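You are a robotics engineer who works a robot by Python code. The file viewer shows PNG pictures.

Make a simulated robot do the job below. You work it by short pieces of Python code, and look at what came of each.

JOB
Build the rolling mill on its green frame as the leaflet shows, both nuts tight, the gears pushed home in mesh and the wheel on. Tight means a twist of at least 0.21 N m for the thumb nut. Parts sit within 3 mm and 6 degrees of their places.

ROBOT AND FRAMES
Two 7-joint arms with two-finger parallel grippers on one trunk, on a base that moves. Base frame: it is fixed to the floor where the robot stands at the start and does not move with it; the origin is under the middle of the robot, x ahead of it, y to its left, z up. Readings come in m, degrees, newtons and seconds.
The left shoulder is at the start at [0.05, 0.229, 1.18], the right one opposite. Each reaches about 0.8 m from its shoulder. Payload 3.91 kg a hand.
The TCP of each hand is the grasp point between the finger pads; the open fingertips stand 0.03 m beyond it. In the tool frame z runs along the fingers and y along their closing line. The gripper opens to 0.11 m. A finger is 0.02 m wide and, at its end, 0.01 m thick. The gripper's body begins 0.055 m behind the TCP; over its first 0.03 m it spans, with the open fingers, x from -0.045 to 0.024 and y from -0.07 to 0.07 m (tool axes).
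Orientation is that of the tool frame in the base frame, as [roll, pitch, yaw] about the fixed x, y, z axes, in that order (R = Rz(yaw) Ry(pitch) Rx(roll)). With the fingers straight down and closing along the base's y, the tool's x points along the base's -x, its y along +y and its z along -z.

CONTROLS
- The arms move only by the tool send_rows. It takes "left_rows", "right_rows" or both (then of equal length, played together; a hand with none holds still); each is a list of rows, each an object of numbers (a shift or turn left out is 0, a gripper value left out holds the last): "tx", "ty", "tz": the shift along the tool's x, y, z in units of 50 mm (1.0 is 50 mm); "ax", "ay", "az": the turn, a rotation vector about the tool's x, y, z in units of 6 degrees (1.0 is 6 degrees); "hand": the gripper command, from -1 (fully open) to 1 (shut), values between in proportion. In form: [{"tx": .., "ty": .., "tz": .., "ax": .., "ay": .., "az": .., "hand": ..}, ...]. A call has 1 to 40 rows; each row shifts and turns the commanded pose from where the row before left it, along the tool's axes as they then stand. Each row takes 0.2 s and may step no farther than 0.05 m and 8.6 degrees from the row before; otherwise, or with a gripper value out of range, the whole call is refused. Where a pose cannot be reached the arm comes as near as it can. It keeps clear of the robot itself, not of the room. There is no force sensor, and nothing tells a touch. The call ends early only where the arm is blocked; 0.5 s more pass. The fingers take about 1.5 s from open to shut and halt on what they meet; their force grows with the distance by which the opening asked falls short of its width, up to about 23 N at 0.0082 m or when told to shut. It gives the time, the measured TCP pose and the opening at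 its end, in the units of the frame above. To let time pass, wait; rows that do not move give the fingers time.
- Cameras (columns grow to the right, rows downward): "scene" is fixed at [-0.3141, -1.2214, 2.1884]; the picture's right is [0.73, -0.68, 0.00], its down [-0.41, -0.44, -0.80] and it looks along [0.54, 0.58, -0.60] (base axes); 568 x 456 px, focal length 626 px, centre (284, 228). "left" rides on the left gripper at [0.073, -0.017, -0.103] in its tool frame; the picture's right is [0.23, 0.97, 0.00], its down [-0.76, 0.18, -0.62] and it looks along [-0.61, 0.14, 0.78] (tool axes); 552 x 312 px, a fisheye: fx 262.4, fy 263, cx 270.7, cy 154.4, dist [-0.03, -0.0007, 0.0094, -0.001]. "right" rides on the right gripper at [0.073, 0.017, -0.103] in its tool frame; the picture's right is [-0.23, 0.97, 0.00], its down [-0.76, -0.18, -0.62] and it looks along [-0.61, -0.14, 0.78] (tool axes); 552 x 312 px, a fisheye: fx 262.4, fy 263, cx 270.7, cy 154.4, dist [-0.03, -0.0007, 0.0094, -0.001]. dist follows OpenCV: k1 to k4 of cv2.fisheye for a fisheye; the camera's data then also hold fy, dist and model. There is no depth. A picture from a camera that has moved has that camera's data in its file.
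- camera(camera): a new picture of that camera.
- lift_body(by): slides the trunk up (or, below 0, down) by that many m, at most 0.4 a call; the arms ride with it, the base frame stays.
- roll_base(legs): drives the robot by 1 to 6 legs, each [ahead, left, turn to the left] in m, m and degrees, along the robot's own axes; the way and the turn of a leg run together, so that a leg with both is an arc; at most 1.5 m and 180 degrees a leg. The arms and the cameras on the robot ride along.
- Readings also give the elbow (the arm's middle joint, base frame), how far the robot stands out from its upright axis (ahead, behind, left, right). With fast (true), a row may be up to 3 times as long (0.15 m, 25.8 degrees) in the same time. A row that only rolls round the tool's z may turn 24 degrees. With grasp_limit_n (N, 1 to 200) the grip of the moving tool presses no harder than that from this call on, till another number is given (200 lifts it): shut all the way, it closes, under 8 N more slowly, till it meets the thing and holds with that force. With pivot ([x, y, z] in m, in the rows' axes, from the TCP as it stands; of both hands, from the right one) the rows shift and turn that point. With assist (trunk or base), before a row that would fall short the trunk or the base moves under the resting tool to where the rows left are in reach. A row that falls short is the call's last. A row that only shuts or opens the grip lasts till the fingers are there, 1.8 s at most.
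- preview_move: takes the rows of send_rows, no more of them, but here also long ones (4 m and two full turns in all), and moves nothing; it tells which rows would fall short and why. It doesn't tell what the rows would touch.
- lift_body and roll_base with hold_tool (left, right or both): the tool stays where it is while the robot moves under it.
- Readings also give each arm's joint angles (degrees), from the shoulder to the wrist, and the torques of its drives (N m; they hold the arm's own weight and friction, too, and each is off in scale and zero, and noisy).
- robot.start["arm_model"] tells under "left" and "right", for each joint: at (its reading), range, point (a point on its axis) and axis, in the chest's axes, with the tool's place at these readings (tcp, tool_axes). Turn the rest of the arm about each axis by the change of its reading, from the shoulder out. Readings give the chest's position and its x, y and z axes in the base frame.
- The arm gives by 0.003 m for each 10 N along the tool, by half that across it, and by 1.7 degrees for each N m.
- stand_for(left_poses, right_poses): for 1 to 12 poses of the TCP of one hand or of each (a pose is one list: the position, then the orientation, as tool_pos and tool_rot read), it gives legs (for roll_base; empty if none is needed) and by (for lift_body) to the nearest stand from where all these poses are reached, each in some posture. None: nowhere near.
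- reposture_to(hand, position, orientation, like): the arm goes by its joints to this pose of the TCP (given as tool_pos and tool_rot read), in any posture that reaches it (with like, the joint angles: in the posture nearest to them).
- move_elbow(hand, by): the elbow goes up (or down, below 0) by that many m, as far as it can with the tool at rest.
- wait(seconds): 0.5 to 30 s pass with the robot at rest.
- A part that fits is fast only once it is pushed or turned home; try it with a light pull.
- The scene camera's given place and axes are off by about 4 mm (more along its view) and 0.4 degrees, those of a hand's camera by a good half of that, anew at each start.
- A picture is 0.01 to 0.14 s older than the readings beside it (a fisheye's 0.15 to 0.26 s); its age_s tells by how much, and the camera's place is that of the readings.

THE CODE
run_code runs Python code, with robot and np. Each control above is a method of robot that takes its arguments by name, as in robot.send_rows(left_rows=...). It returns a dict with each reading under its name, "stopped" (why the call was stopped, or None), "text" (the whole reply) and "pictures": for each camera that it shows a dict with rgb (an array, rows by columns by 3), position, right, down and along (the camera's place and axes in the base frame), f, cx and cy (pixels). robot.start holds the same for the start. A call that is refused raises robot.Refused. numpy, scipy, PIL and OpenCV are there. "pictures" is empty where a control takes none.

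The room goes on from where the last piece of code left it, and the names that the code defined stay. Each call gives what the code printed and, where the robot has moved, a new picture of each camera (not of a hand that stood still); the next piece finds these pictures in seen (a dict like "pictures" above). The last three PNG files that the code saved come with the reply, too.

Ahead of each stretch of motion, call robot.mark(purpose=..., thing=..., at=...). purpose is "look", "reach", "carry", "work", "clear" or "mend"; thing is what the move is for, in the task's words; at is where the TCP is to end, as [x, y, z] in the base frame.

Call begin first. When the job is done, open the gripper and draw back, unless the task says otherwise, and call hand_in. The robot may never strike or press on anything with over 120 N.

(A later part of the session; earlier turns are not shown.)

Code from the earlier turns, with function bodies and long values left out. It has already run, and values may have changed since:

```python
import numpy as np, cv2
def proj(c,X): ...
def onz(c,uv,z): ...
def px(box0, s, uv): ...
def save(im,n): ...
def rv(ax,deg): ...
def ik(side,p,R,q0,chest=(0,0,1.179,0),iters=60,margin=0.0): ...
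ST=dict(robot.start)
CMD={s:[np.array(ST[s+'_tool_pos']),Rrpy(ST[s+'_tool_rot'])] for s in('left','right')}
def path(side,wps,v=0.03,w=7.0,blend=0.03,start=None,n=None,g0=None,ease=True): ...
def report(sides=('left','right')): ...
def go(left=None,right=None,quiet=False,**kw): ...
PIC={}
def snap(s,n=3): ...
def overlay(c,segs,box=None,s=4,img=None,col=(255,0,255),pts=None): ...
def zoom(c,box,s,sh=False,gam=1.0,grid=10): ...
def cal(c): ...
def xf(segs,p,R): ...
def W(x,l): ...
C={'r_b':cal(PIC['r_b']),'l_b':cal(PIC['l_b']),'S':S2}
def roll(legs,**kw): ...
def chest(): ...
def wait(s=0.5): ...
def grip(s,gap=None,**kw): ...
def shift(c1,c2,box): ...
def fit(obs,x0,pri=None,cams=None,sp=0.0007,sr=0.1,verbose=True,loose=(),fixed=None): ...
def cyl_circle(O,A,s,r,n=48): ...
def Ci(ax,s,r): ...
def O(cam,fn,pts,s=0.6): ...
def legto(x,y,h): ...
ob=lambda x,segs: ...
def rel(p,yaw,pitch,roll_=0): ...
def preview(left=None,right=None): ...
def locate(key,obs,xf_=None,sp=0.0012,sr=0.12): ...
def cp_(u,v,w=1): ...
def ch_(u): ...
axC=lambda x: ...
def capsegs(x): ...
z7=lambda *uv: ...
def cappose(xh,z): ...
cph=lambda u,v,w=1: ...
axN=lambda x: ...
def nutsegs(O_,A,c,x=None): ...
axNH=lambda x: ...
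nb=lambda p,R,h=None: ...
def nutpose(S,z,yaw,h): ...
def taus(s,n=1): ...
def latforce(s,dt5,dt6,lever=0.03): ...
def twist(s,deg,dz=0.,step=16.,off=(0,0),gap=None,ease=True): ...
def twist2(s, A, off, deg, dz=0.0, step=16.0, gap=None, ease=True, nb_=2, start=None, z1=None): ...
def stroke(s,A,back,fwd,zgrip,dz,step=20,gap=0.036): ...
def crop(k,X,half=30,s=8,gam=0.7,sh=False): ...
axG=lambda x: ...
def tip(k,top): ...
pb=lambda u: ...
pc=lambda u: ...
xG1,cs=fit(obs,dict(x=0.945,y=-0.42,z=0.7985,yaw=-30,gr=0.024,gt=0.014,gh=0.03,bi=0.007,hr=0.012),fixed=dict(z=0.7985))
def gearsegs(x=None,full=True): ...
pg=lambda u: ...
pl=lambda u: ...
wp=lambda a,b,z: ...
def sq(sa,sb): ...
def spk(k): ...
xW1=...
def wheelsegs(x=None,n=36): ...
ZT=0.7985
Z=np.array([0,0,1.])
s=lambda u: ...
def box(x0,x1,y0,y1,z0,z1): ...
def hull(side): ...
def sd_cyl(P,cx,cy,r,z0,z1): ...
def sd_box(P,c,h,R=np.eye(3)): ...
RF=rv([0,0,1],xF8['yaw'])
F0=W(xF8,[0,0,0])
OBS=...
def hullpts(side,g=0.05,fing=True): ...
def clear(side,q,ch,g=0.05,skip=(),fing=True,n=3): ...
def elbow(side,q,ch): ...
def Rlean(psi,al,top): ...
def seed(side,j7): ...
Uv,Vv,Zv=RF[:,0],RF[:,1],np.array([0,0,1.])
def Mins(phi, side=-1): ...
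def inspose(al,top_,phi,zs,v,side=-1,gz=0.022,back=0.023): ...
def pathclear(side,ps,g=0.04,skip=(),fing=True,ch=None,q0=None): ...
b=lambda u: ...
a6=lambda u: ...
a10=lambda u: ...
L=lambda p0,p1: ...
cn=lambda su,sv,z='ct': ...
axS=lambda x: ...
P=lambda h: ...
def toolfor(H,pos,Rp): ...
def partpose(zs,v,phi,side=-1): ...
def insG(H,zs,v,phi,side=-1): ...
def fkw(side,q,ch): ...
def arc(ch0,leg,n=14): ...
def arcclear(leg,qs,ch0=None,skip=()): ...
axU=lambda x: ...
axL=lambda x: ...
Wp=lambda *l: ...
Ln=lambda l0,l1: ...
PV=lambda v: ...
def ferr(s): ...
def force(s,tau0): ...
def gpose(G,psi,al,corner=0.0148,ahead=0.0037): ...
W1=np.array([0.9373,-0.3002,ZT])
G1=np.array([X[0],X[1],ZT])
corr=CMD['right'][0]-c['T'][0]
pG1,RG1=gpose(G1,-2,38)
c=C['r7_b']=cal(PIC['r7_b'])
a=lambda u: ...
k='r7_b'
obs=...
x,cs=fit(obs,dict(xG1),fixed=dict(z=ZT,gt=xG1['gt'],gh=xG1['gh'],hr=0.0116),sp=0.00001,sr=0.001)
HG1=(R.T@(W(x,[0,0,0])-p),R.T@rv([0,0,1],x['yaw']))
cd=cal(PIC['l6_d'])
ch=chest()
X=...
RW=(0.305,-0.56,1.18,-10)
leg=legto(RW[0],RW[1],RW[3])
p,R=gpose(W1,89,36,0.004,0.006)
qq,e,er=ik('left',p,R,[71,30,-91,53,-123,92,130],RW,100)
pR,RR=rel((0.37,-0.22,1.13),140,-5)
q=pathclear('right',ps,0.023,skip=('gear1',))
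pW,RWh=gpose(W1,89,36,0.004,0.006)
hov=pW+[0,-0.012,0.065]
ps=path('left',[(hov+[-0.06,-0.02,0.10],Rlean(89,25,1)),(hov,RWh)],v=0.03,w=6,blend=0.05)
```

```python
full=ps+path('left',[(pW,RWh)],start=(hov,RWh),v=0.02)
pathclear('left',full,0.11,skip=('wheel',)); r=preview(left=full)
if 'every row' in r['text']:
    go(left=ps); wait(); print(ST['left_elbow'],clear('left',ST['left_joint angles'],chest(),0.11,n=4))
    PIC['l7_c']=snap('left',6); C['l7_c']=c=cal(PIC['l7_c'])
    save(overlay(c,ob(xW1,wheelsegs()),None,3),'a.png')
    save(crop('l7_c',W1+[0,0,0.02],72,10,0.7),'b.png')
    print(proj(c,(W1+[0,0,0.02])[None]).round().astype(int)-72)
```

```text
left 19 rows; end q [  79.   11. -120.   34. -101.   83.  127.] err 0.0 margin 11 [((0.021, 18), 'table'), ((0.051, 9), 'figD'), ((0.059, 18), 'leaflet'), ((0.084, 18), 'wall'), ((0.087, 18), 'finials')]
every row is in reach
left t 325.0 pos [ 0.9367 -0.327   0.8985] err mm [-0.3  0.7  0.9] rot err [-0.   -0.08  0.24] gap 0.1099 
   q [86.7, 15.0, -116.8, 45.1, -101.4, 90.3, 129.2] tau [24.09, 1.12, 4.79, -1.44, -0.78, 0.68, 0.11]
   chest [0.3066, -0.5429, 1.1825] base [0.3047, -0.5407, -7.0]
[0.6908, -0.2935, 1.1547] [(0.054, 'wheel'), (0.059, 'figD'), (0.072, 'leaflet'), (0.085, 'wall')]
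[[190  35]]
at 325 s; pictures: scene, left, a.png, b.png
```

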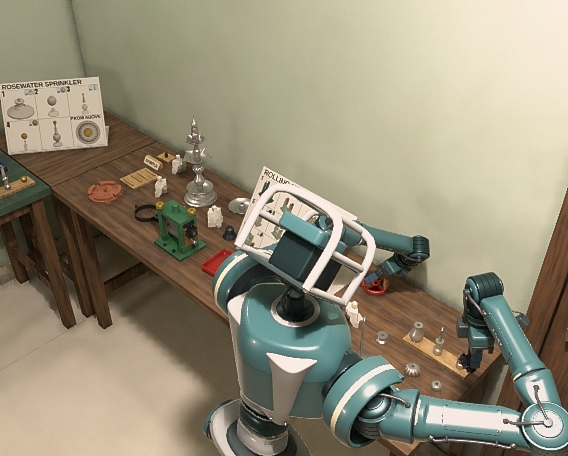

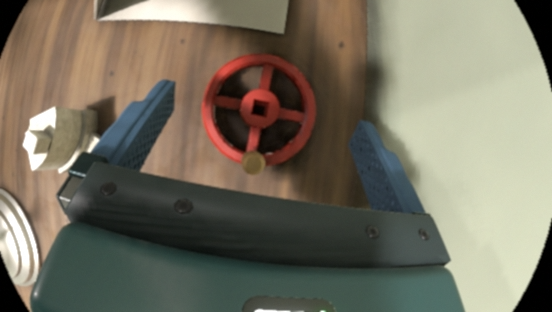

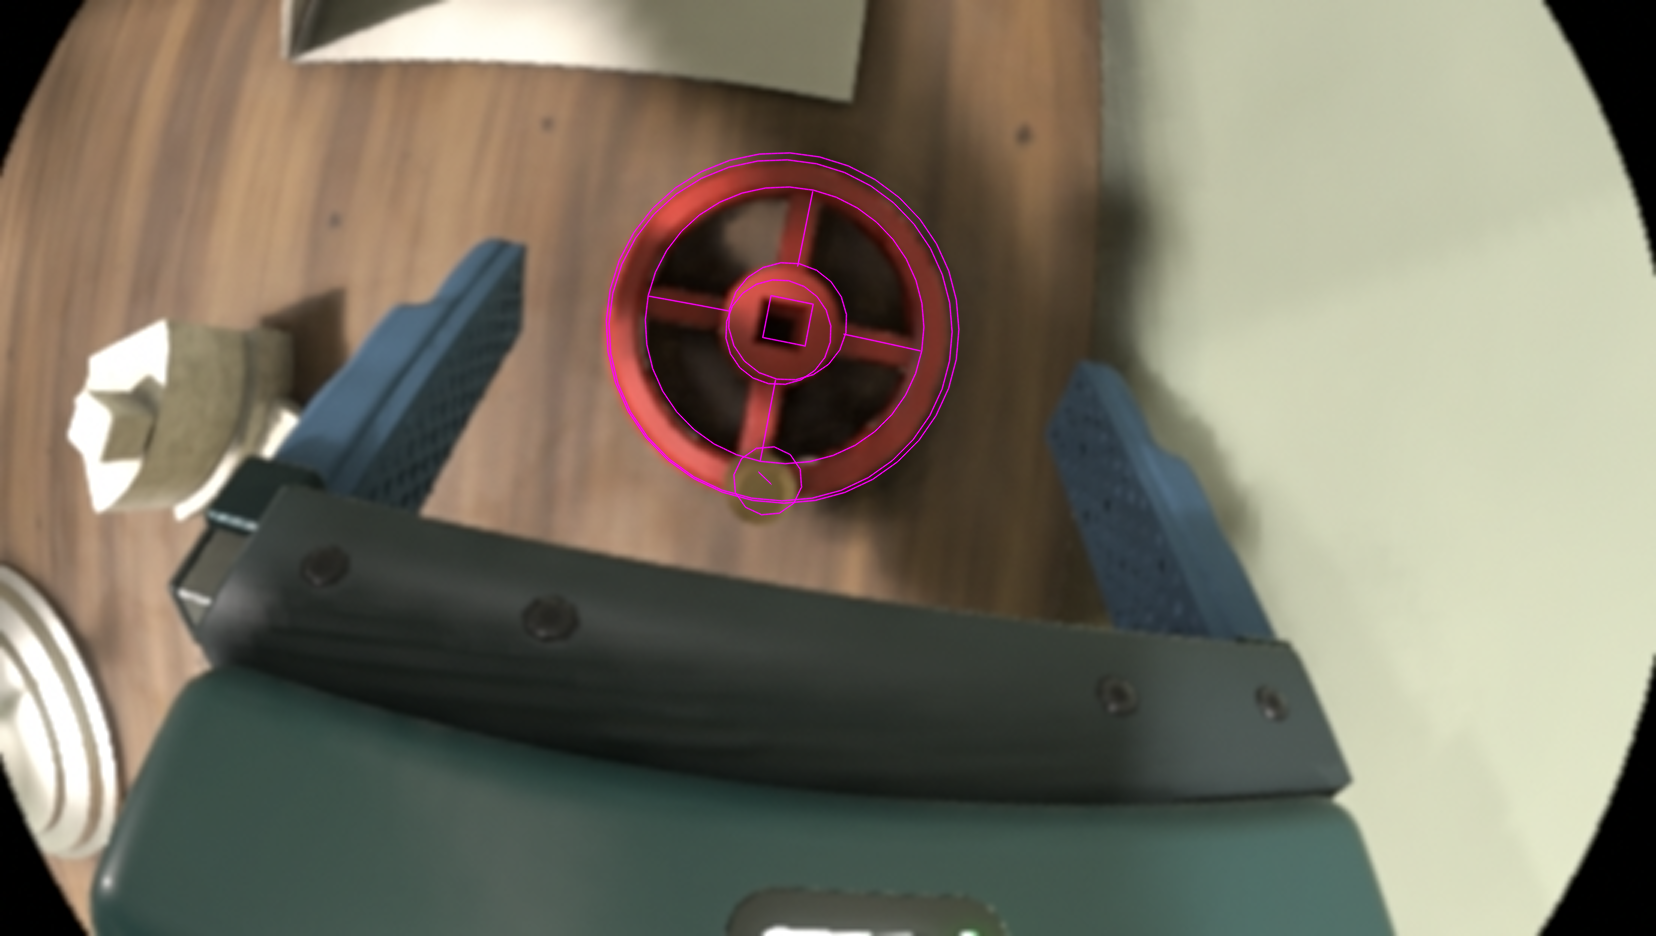

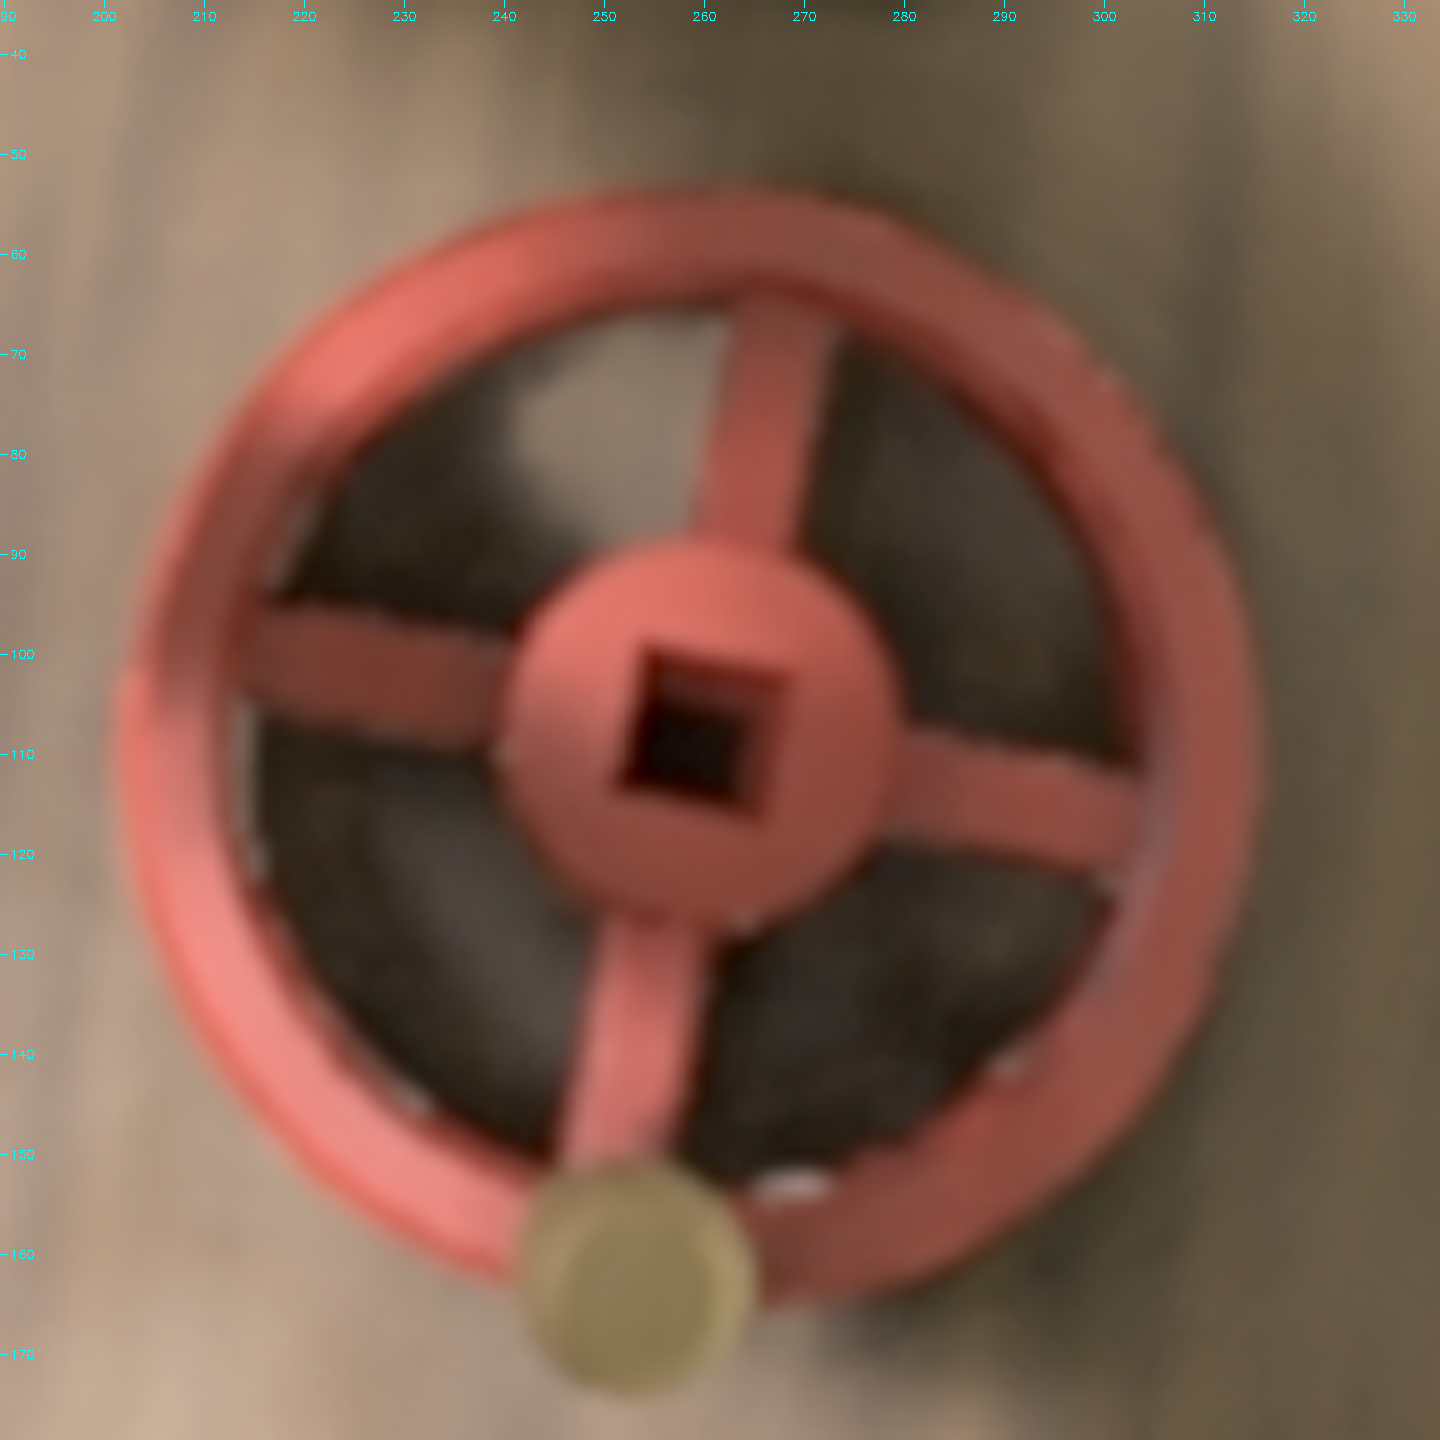

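```python
a=lambda u:px((190,35),10,u); k='l7_c'
def spoke(i): return lambda x:np.array([W(x,[r*np.cos(i*np.pi/2),r*np.sin(i*np.pi/2),0.021]) for r in np.linspace(0.005,0.05,8)])
obs=[(k,sq(*s_),a(u),0.5) for s_,u in[((1,1),(762,822)),((1,-1),(612,792)),((-1,-1),(642,642)),((-1,1),(792,678))]]
obs+=O(k,Ci(axG,0.019,'Ro'),[a(u) for u in[(113,740),(720,185),(1268,750),(800,1305),(300,335),(1130,400),(1130,1130),(270,1140)]])
for i,us in[(2,[(783,310),(745,530)]),(3,[(260,655),(490,697)]),(1,[(900,782),(1120,822)]),(0,[(652,940),(618,1140)])]: obs+=O(k,spoke(i),[a(u) for u in us],0.4)
obs+=[(k,wp('rh',0.,'ht'),a((640,1292)))]
xW2,cs=fit(obs,dict(xW1),fixed={k_:xW1[k_] for k_ in('z','hh','hr','Ri','z0','z1')},pri=dict(rh=0.001,ht=0.003),sp=0.00001,sr=0.001)
W1=np.array([xW2['x'],xW2['y'],ZT]); corr=CMD['left'][0]-c['T'][0]; print(corr)
psi=xW2['yaw']+180; pW,RWh=gpose(W1,psi,36,0.005,0.0075)
hd=RWh.T@(W(xW2,[xW2['rh'],0,xW2['ht']])-pW); print('handle top in tool',hd,'rim centre',RWh.T@(W1+[0,0,0.019]-pW))
ps=path('left',[(pW+corr*0.7+[0,-0.003,0.025],RWh),(pW+corr*0.7,RWh)],v=0.018,blend=0.01); pathclear('left',ps,0.11,skip=('wheel',))
go(left=ps); grip('left')
PIC['l7_d']=snap('left',6)
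save(zoom(PIC['l7_d'],(170,30,370,215),8,gam=0.7),'b.png')
```

```text
x 0.9357±0.0001, y -0.3015±0.0001, yaw -90.9118±0.2434, s 0.0058±0.0001, Ro 0.0457±0.0002, rh 0.0396±0.0004, ht 0.0609±0.0026
res rms 0.82 big []
   [('l7_c', [-0.0, -0.0, -0.0], [-0.0, 0.0, 0.0])]
[0.00065785 0.0004472  0.00106227]
handle top in tool [-3.12908071e-03  1.95192665e-17 -3.40876135e-02] rim centre [4.29662099e-03 3.87794716e-17 2.30821515e-02]
left 6 rows; end q [  79.   11. -118.   35. -103.   84.  127.] err 0.0 margin 25 [((0.023, 5), 'table'), ((0.054, 3), 'figD'), ((0.061, 5), 'leaflet'), ((0.085, 0), 'wall'), ((0.086, 5), 'finials')]
left t 327.0 pos [ 0.9365 -0.3177  0.8349] err mm [0.6 0.5 0.5] rot err [ 0.1  -0.    0.21] gap 0.1099 
   q [78.7, 11.4, -117.4, 34.8, -102.8, 84.0, 127.0] tau [23.83, 1.06, 3.54, -1.59, -0.69, 0.55, 0.05]
   chest [0.3067, -0.543, 1.1825] base [0.3047, -0.5407, -7.0]
left t 328.2 pos [ 0.9362 -0.3182  0.8349] err mm [ 0.3 -0.   0.5] rot err [ 0.1  -0.    0.21] gap 0.0896 
   q [78.7, 11.4, -117.4, 34.9, -102.8, 84.1, 127.0] tau [23.7, 1.27, 3.43, -2.06, -0.67, 0.53, 0.07]
   chest [0.3066, -0.543, 1.1825] base [0.3047, -0.5407, -7.0]
at 328 s; pictures: scene, left, b.png
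```

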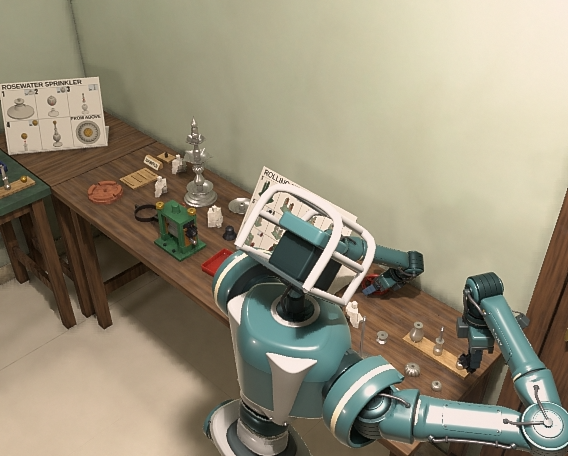

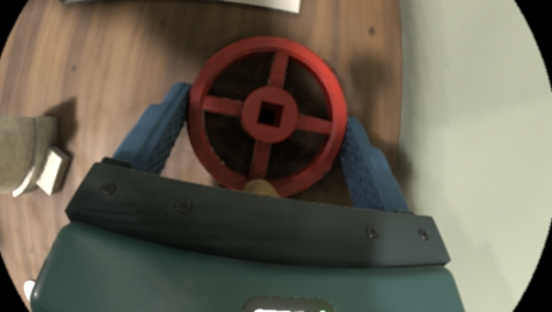

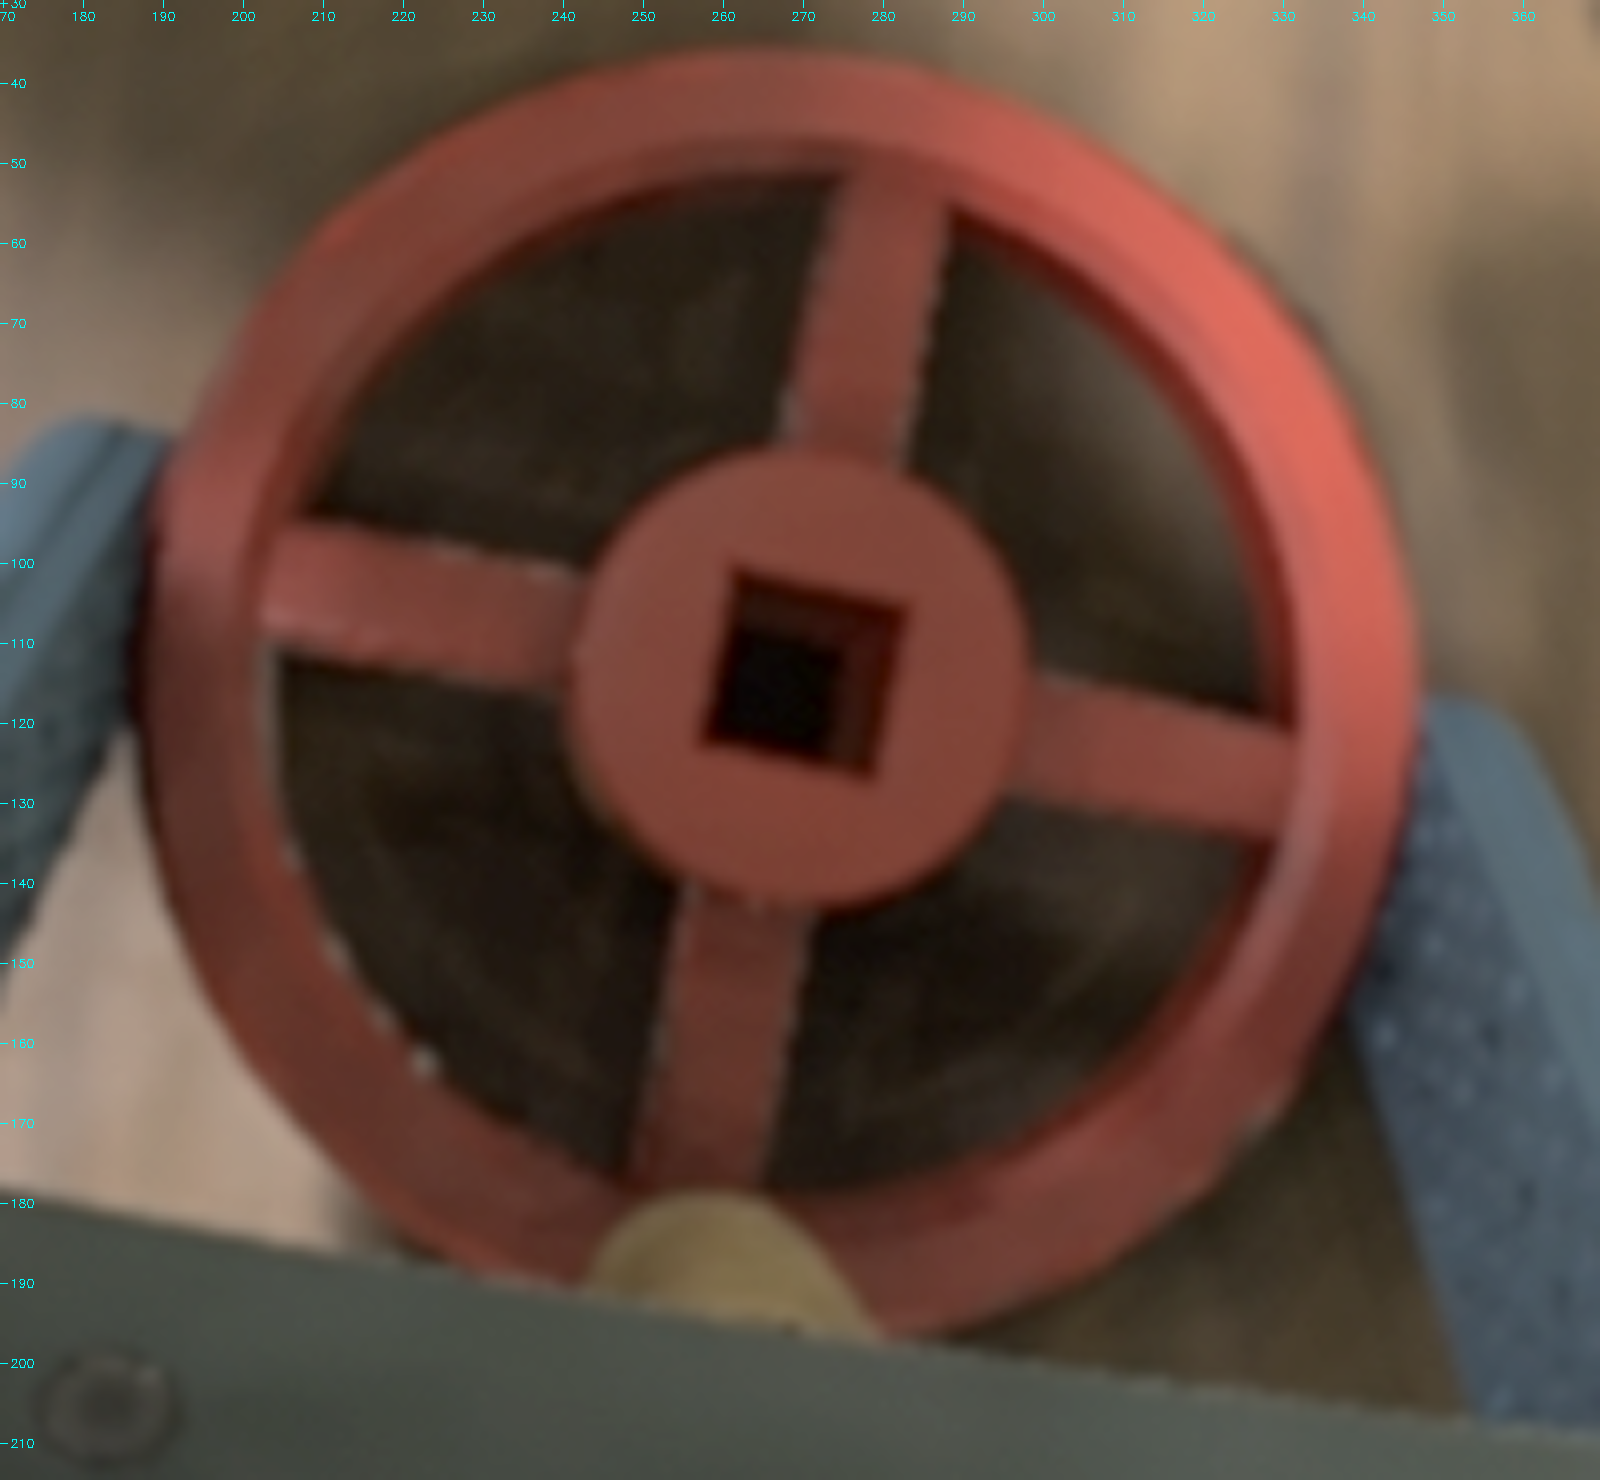

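```python
k='l7_d'; c=C[k]=cal(PIC[k]); a=lambda u:px((170,30),8,u)
obs=[(k,sq(*s_),a(u),0.4) for s_,u in[((1,1),(875,783)),((1,-1),(697,742)),((-1,-1),(735,566)),((-1,1),(912,606))]]
obs+=[(k,lambda x:W(x,[-x['s'],x['s'],0]),a((843,650)),0.5)]
obs+=O(k,Ci(axG,0.019,'Ro'),[a(u) for u in[(780,45),(1422,690),(135,690),(330,215),(1250,255),(1270,1110),(300,1140)]])+O(k,Ci(axG,'hh','hr'),[a(u) for u in[(565,675),(800,443),(1033,675),(800,908)]])
for i,us in[(2,[(890,200),(845,440)]),(3,[(300,585),(560,636)]),(1,[(1040,738),(1280,785)]),(0,[(748,915),(698,1170)])]: obs+=O(k,spoke(i),[a(u) for u in us],0.4)
xW3,cs=fit(obs,dict(xW2),fixed={k_:xW2[k_] for k_ in('z','Ri','z0','z1','rh','ht')},sp=0.00001,sr=0.001)
p,R=c['T']; HW=(R.T@(W(xW3,[0,0,0])-p),R.T@rv([0,0,1],xW3['yaw'])); print(HW[0])
M2=(0.23,0.19,1.18,0)
pL,RL=rel((0.38,0.33,1.14),235,-8)
ps=path('left',[(pW+[-0.003,-0.008,0.06],RWh),(pW+[-0.09,-0.02,0.22],Rlean(75,22,1)),(pL,RL)],v=0.032,w=6,blend=0.05)
q=pathclear('left',ps,0.09,skip=('wheel',)); r=preview(left=ps); print(pL)
del OBS['wheel']
leg=legto(M2[0],M2[1],M2[3]); arcclear(leg,{'left':q,'right':ST['right_joint angles']})
def partclear(ps,H,pts):
    best={}
    for i,(p,R,h) in enumerate(ps):
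        P=(pts@H[1].T+H[0])@R.T+p
        for k_,f in OBS.items():
            d=round(float(f(P).min()),3)
            if k_ not in best or d<best[k_][0]: best[k_]=(d,i)
    print('  part',sorted((v,k_) for k_,v in best.items())[:4])
WP=np.vstack(wheelsegs(xW3,16)); GP=np.vstack(gearsegs()); partclear(ps,HW,WP)
```

```text
x 0.9368±0.0001, y -0.3023±0.0001, yaw -91.0583±0.1760, s 0.0059±0.0001, hh 0.0257±0.0009, hr 0.0153±0.0002, Ro 0.0459±0.0002
res rms 1.2 big [('l7_d', (186.4375, 115.8125), np.float64(-3.5)), ('l7_d', (325.8125, 61.4375), np.float64(2.6))]
   [('l7_d', [-0.0, -0.0, -0.0], [-0.0, 0.0, -0.0])]
[-0.00821743  0.00020268  0.03850002]
left 15 rows; end q [122.  69. -99. 116. -78. 106. 101.] err 0.0 margin 9 [((0.033, 0), 'table'), ((0.056, 3), 'figD'), ((0.062, 3), 'leaflet'), ((0.09, 0), 'finials'), ((0.096, 0), 'wall')]
every row is in reach
[ 0.72354056 -0.26111248  1.14      ]
leg [-0.1207, 0.7275, 6.91] min gap to table edge 0.189
   left [((0.093, 2), 'burner'), ((0.144, 12), 'lamp'), ((0.154, 9), 'knob'), ((0.161, 1), 'leaflet')]
   right [((0.092, 11), 'burner'), ((0.109, 5), 'rod'), ((0.233, 7), 'figD'), ((0.245, 9), 'leaflet')]
  part [((0.01, 0), 'table'), ((0.018, 0), 'leaflet'), ((0.067, 4), 'figD'), ((0.093, 14), 'burner')]
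at 328 s; pictures: scene
```

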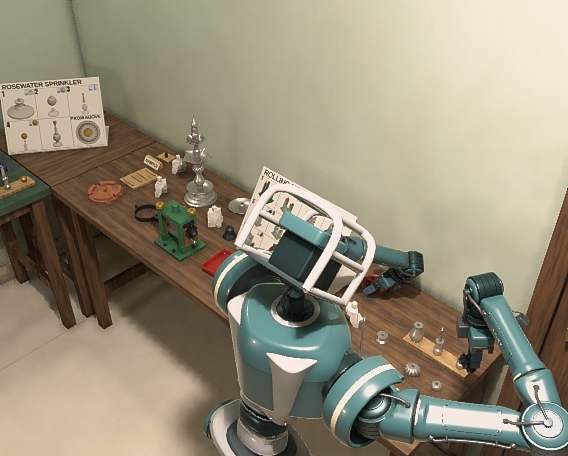

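```python
robot.mark(purpose='carry',thing='wheel',at=insG(HW,0.061,0.069,0,1)[0].round(3).tolist())
go(left=ps)
PIC['l7_e']=snap('left',3)
print('wheel shift in hand',shift(PIC['l7_d'],PIC['l7_e'],(244,88,296,140)))
robot.mark(purpose='carry',thing='second gear',at=insG(HG1,0.061,-0.068,0)[0].round(3).tolist())
roll([legto(M2[0],M2[1],M2[3])]); report()
PIC['l7_f']=snap('left',4); PIC['r7_f']=snap('right',4)
save(np.hstack([zoom(PIC['r7_f'],(215,75,325,175),8,gam=0.6),zoom(PIC['l7_f'],(215,65,325,165),8,gam=0.7)]),'b.png')
```

```text
left t 331.7 pos [ 0.7238 -0.2598  1.1404] err mm [0.3 1.3 0.4] rot err [ 0.15 -0.13  0.11] gap 0.0896 
   q [122.5, 69.4, -98.9, 116.4, -78.1, 105.9, 101.6] tau [12.98, -3.07, 9.17, -2.15, -0.28, 0.19, 0.05]
   chest [0.3069, -0.543, 1.1825] base [0.3047, -0.5407, -7.0]
Traceback (most recent call last):
  File "code142", line 4, in <module>
    print('wheel shift in hand',shift(PIC['l7_d'],PIC['l7_e'],(244,88,296,140)))
                                ~~~~~^^^^^^^^^^^^^^^^^^^^^^^^^^^^^^^^^^^^^^^^^^
  File "code33", line 10, in shift
    cc,M=cv2.findTransformECC(a[y0:y1,x0:x1].copy(),b,M,cv2.MOTION_TRANSLATION,(3,100,1e-6),None,3)
         ~~~~~~~~~~~~~~~~~~~~^^^^^^^^^^^^^^^^^^^^^^^^^^^^^^^^^^^^^^^^^^^^^^^^^^^^^^^^^^^^^^^^^^^^^^
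cv2.error: OpenCV(4.12.0) /io/opencv/modules/video/src/ecc.cpp:589: error: (-7:Iterations do not converge) The algorithm stopped before its convergence. The correlation is going to be minimized. Images may be uncorrelated or non-overlapped in function 'findTransformECC'
at 332 s; pictures: scene, left
```

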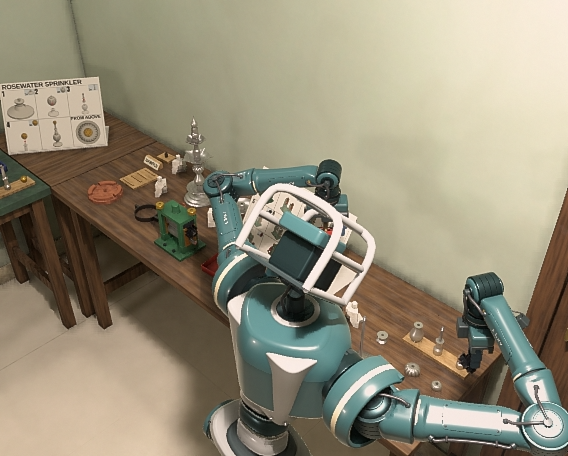

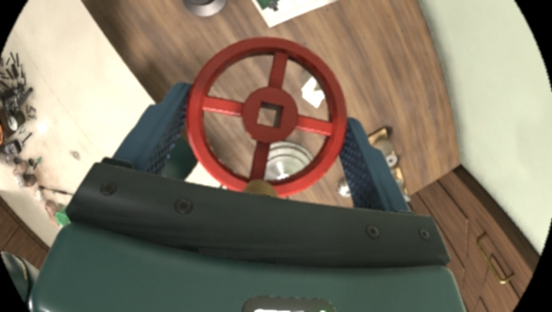

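```python
robot.mark(purpose='carry',thing='second gear',at=insG(HG1,0.061,-0.068,0)[0].round(3).tolist())
roll([legto(M2[0],M2[1],M2[3])]); report()
PIC['l7_f']=snap('left',4); PIC['r7_f']=snap('right',4)
c=cal(PIC['r7_f']); p,R=c['T']; i1=overlay(c,xf(gearsegs(full=False)+[cyl_circle(np.zeros(3),Z,0,0.0069)],p+R@HG1[0],R@HG1[1]),(215,70,335,175),8,img=(255*(c['rgb']/255.)**0.6).astype(np.uint8))
c=cal(PIC['l7_f']); p,R=c['T']; i2=overlay(c,xf(wheelsegs(xW3),p+R@HW[0],R@HW[1]),(175,25,365,205),6,img=(255*(c['rgb']/255.)**0.7).astype(np.uint8))
save(i1,'a.png'); save(i2,'b.png')
```

```text
stopped None chest [0.2308, 0.191, 1.1826] [ 0.01  0.01 -0.42]
left t 338.5 pos [0.6125 0.5179 1.14  ] err mm [-0.8  0.4  0.4] rot err [0.03 0.01 0.04] gap 0.0896 
   q [122.5, 69.4, -98.9, 116.3, -78.1, 105.9, 101.5] tau [13.21, -2.87, 9.21, -2.06, -0.36, 0.27, 0.07]
right t 338.5 pos [ 0.5972 -0.0337  1.1291] err mm [-0.3 -0.8  0.6] rot err [-0.07  0.05  0.04] gap 0.0235 
   q [107.4, 55.4, -82.2, 120.8, -74.5, 105.2, 107.4] tau [10.87, -1.73, 5.51, -2.75, -0.11, -0.03, 0.01]
   chest [0.2308, 0.191, 1.1826] base [0.2316, 0.1913, -0.5]
at 338 s; pictures: scene, right, left, a.png, b.png
```

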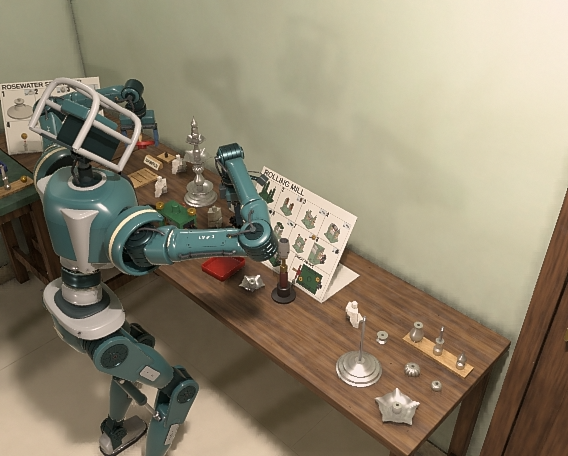

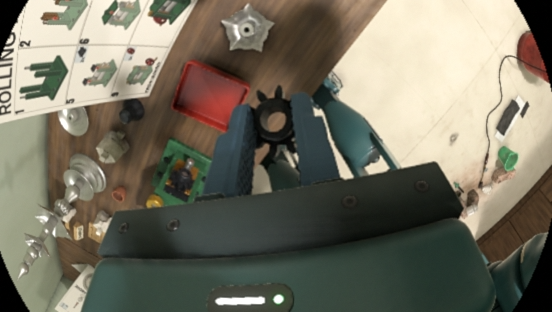

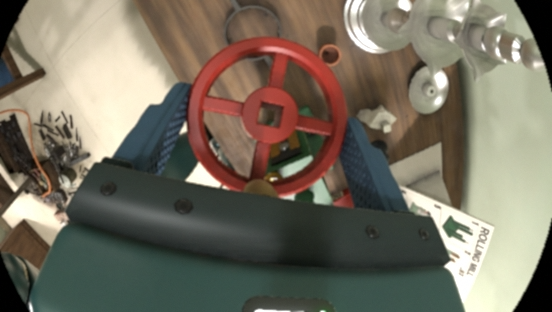

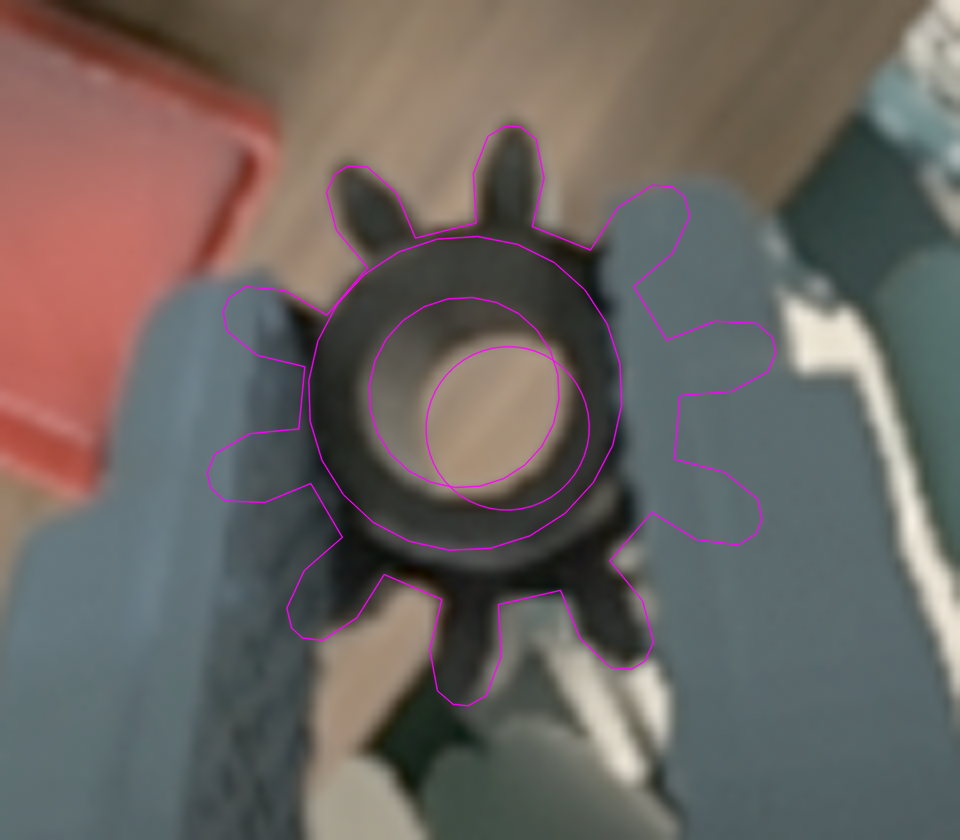

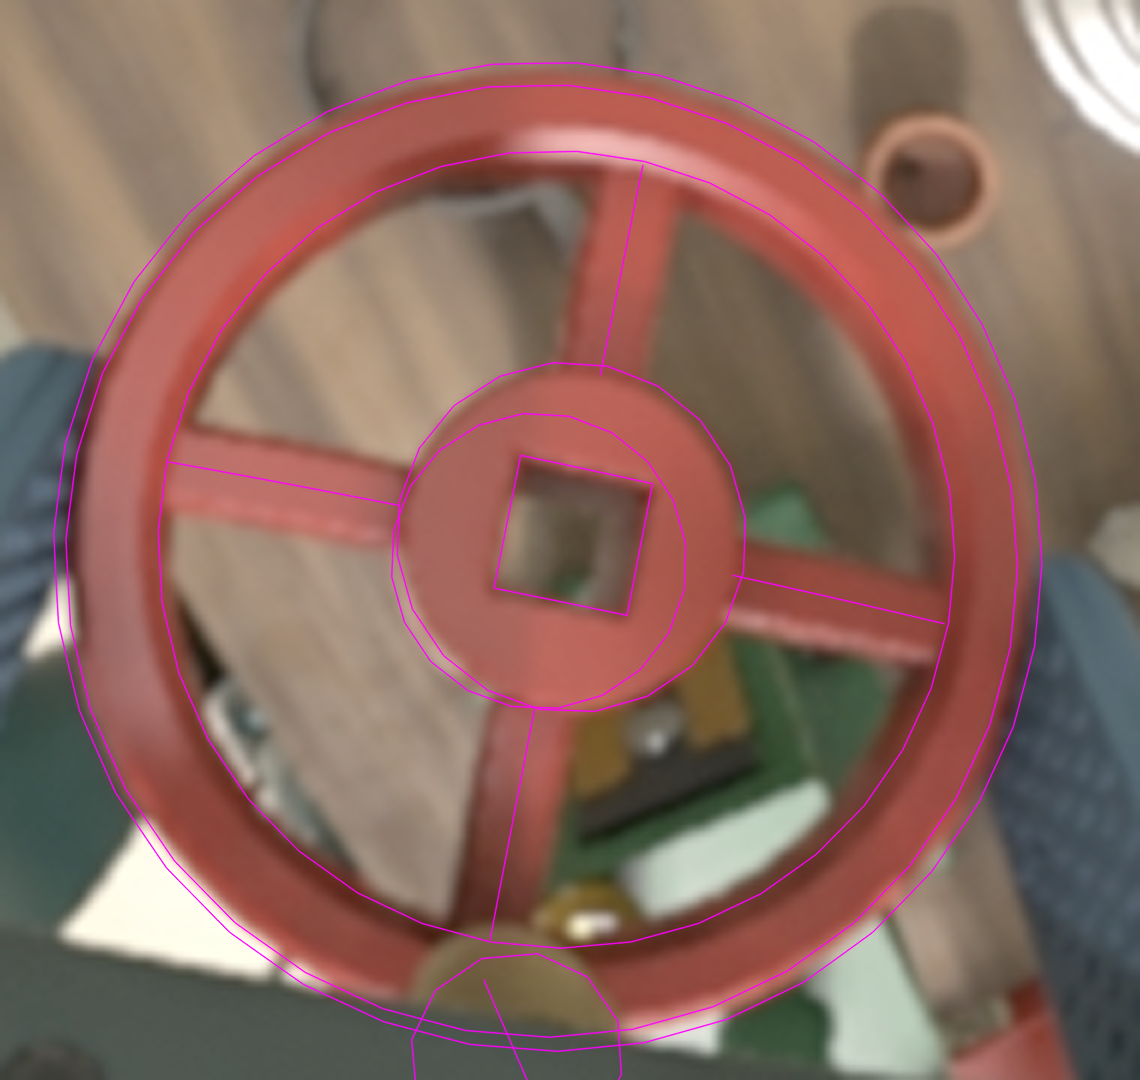

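```python
ch=chest(); OBS['upgear']=lambda P:sd_box(P,F0+Vv*-0.081+[0,0,0.101],[0.023,0.014,0.023],RF)
p,R=insG(HG1,0.0612+0.001,-0.118,0); qi,e,er=ik('right',p,R,[65,40,-94,109,-85,33,141],ch,100); print(qi.round(0),p)
q0=np.array(ST['right_joint angles']); pm,Rm=fkw('right',(q0+qi)/2,ch); print(pm)
pr=path('right',[(np.array([0.59,0.075,0.99]),Rm),(p+[0,-0.012,0.025],R),(p,R)],v=0.03,w=7,blend=0.03)
q=pathclear('right',pr,0.023); partclear(pr,HG1,GP); print(elbow('right',q,ch))
pw,Rw=insG(HW,0.0612+0.001,0.125,0,1); qi,e,er=ik('left',pw,Rw,[56,75,-88,110,-50,41,94],ch,100); print(qi.round(0),pw)
q0=np.array(ST['left_joint angles']); pm,Rm=fkw('left',(q0+qi)/2,ch); print(pm)
pl_=path('left',[(np.array([0.595,0.52,1.0]),Rm),(pw+[0,0.012,0.025],Rw),(pw,Rw)],v=0.03,w=7,blend=0.03)
q=pathclear('left',pl_,0.09); partclear(pl_,HW,WP); print(elbow('left',q,ch))
preview(left=pl_,right=pr)
```

```text
[ 61.  47. -91. 109. -75.  35. 126.] [0.60536233 0.15129878 0.87500681]
[0.61862736 0.07523263 0.99602195]
right 15 rows; end q [ 60.  47. -90. 109. -76.  35. 127.] err 0.0 margin 12 [((0.022, 14), 'star'), ((0.036, 14), 'tray'), ((0.056, 14), 'upgear'), ((0.06, 11), 'burner'), ((0.06, 14), 'table')]
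  part [((0.016, 14), 'tray'), ((0.023, 14), 'upgear'), ((0.04, 14), 'table'), ((0.05, 14), 'frame')]
[ 0.475 -0.252  1.071]
[ 52.  82. -85. 103. -38.  50.  78.] [0.5858671  0.47557871 0.87671115]
[0.60146833 0.45778096 0.99875244]
left 15 rows; end q [  82.   81. -119.  103.  -31.   48.   73.] err 0.0 margin 10 [((0.043, 14), 'ring'), ((0.056, 14), 'table'), ((0.064, 14), 'cup'), ((0.076, 14), 'terra'), ((0.079, 14), 'figB')]
  part [((0.016, 14), 'table'), ((0.017, 13), 'ring'), ((0.058, 14), 'frame'), ((0.071, 14), 'cup')]
[0.351 0.722 1.164]
every row is in reach
at 338 s; pictures: scene
```

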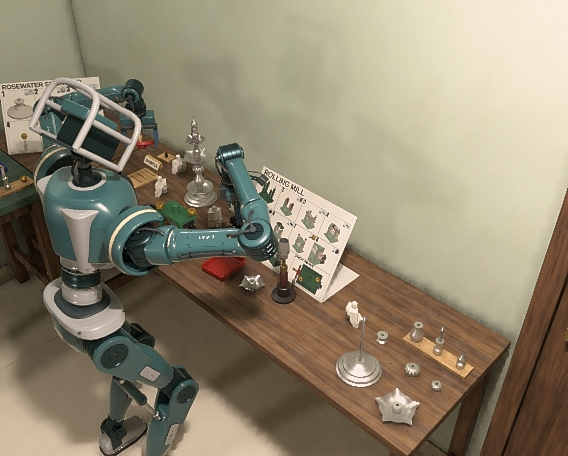

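```python
cl4=cal(PIC['l4_a']); print('ring lugs',[onz(cl4,u,ZT+0.012).round(3) for u in[(226,87),(328,83),(277,81),(241,84)]])
p,R=insG(HG1,0.0622,-0.113,0); qi,e,er=ik('right',p,R,[65,40,-94,109,-85,33,141],ch,100); pm,Rm=fkw('right',(np.array(ST['right_joint angles'])+qi)/2,ch)
pr=path('right',[(np.array([0.59,0.08,0.99]),Rm),(p+[0,-0.012,0.025],R),(p,R)],v=0.03,w=7,blend=0.03)
pathclear('right',pr,0.023); partclear(pr,HG1,GP)
pw,Rw=insG(HW,0.0622,0.115,0,1); qi,e,er=ik('left',pw,Rw,[56,75,-88,110,-50,41,94],ch,100); pm,Rm=fkw('left',(np.array(ST['left_joint angles'])+qi)/2,ch)
pl_=path('left',[(np.array([0.595,0.505,1.0]),Rm),(pw+[0,0.006,0.035],Rw),(pw,Rw)],v=0.03,w=7,blend=0.03)
pathclear('left',pl_,0.09); partclear(pl_,HW,WP)
r=preview(left=pl_,right=pr)
if 'every row' in r['text']:
    go(left=pl_,right=pr); wait()
    for s in('left','right'): print(s,ST[s+'_elbow'],clear(s,ST[s+'_joint angles'],chest(),ST[s+'_finger_gap'],n=3))
    PIC['r8_a']=snap('right',8); C['r8_a']=cal(PIC['r8_a']); PIC['l8_a']=snap('left',8); C['l8_a']=cal(PIC['l8_a'])
    save(zoom(PIC['r8_a'],(180,30,380,215),8,gam=0.55),'a.png'); save(zoom(PIC['l8_a'],(170,25,370,215),8,gam=0.65),'b.png')
```

```text
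ring lugs [array([0.618, 0.483, 0.81 ]), array([0.603, 0.62 , 0.81 ]), array([0.606, 0.552, 0.81 ]), array([0.613, 0.504, 0.81 ])]
right 15 rows; end q [ 60.  46. -90. 109. -77.  35. 128.] err 0.0 margin 12 [((0.023, 14), 'star'), ((0.036, 14), 'tray'), ((0.051, 14), 'upgear'), ((0.06, 14), 'table'), ((0.063, 11), 'burner')]
  part [((0.018, 14), 'upgear'), ((0.019, 14), 'tray'), ((0.04, 14), 'table'), ((0.046, 14), 'frame')]
left 15 rows; end q [  81.   80. -118.  104.  -31.   46.   74.] err 0.0 margin 11 [((0.04, 14), 'ring'), ((0.056, 14), 'table'), ((0.061, 14), 'cup'), ((0.073, 14), 'frame'), ((0.085, 14), 'figB')]
  part [((0.016, 14), 'table'), ((0.028, 13), 'ring'), ((0.048, 14), 'frame'), ((0.069, 14), 'cup')]
every row is in reach
left t 341.9 pos [0.5853 0.4647 0.8767] err mm [-1.2 -0.9 -0. ] rot err [-0.15  0.1   0.18] gap 0.0896 
   q [80.2, 79.8, -117.0, 104.1, -31.1, 46.3, 73.8] tau [11.82, 3.05, 8.95, 2.59, 1.25, 0.73, 0.14]
right t 341.9 pos [0.6049 0.1562 0.875 ] err mm [-0.2 -0.1 -0. ] rot err [ 0.1  -0.19 -0.1 ] gap 0.0235 
   q [60.1, 45.9, -89.7, 108.7, -77.3, 35.2, 127.8] tau [12.61, 2.74, 6.25, 3.58, 0.31, -0.77, 0.14]
   chest [0.2301, 0.1901, 1.1835] base [0.2316, 0.1914, -0.5]
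left [0.3515, 0.7198, 1.1615] [(0.04, 'ring'), (0.056, 'table'), (0.061, 'cup')]
right [0.4764, -0.249, 1.0683] [(0.024, 'star'), (0.037, 'tray'), (0.051, 'upgear')]
at 342 s; pictures: scene, right, left, a.png, b.png
```

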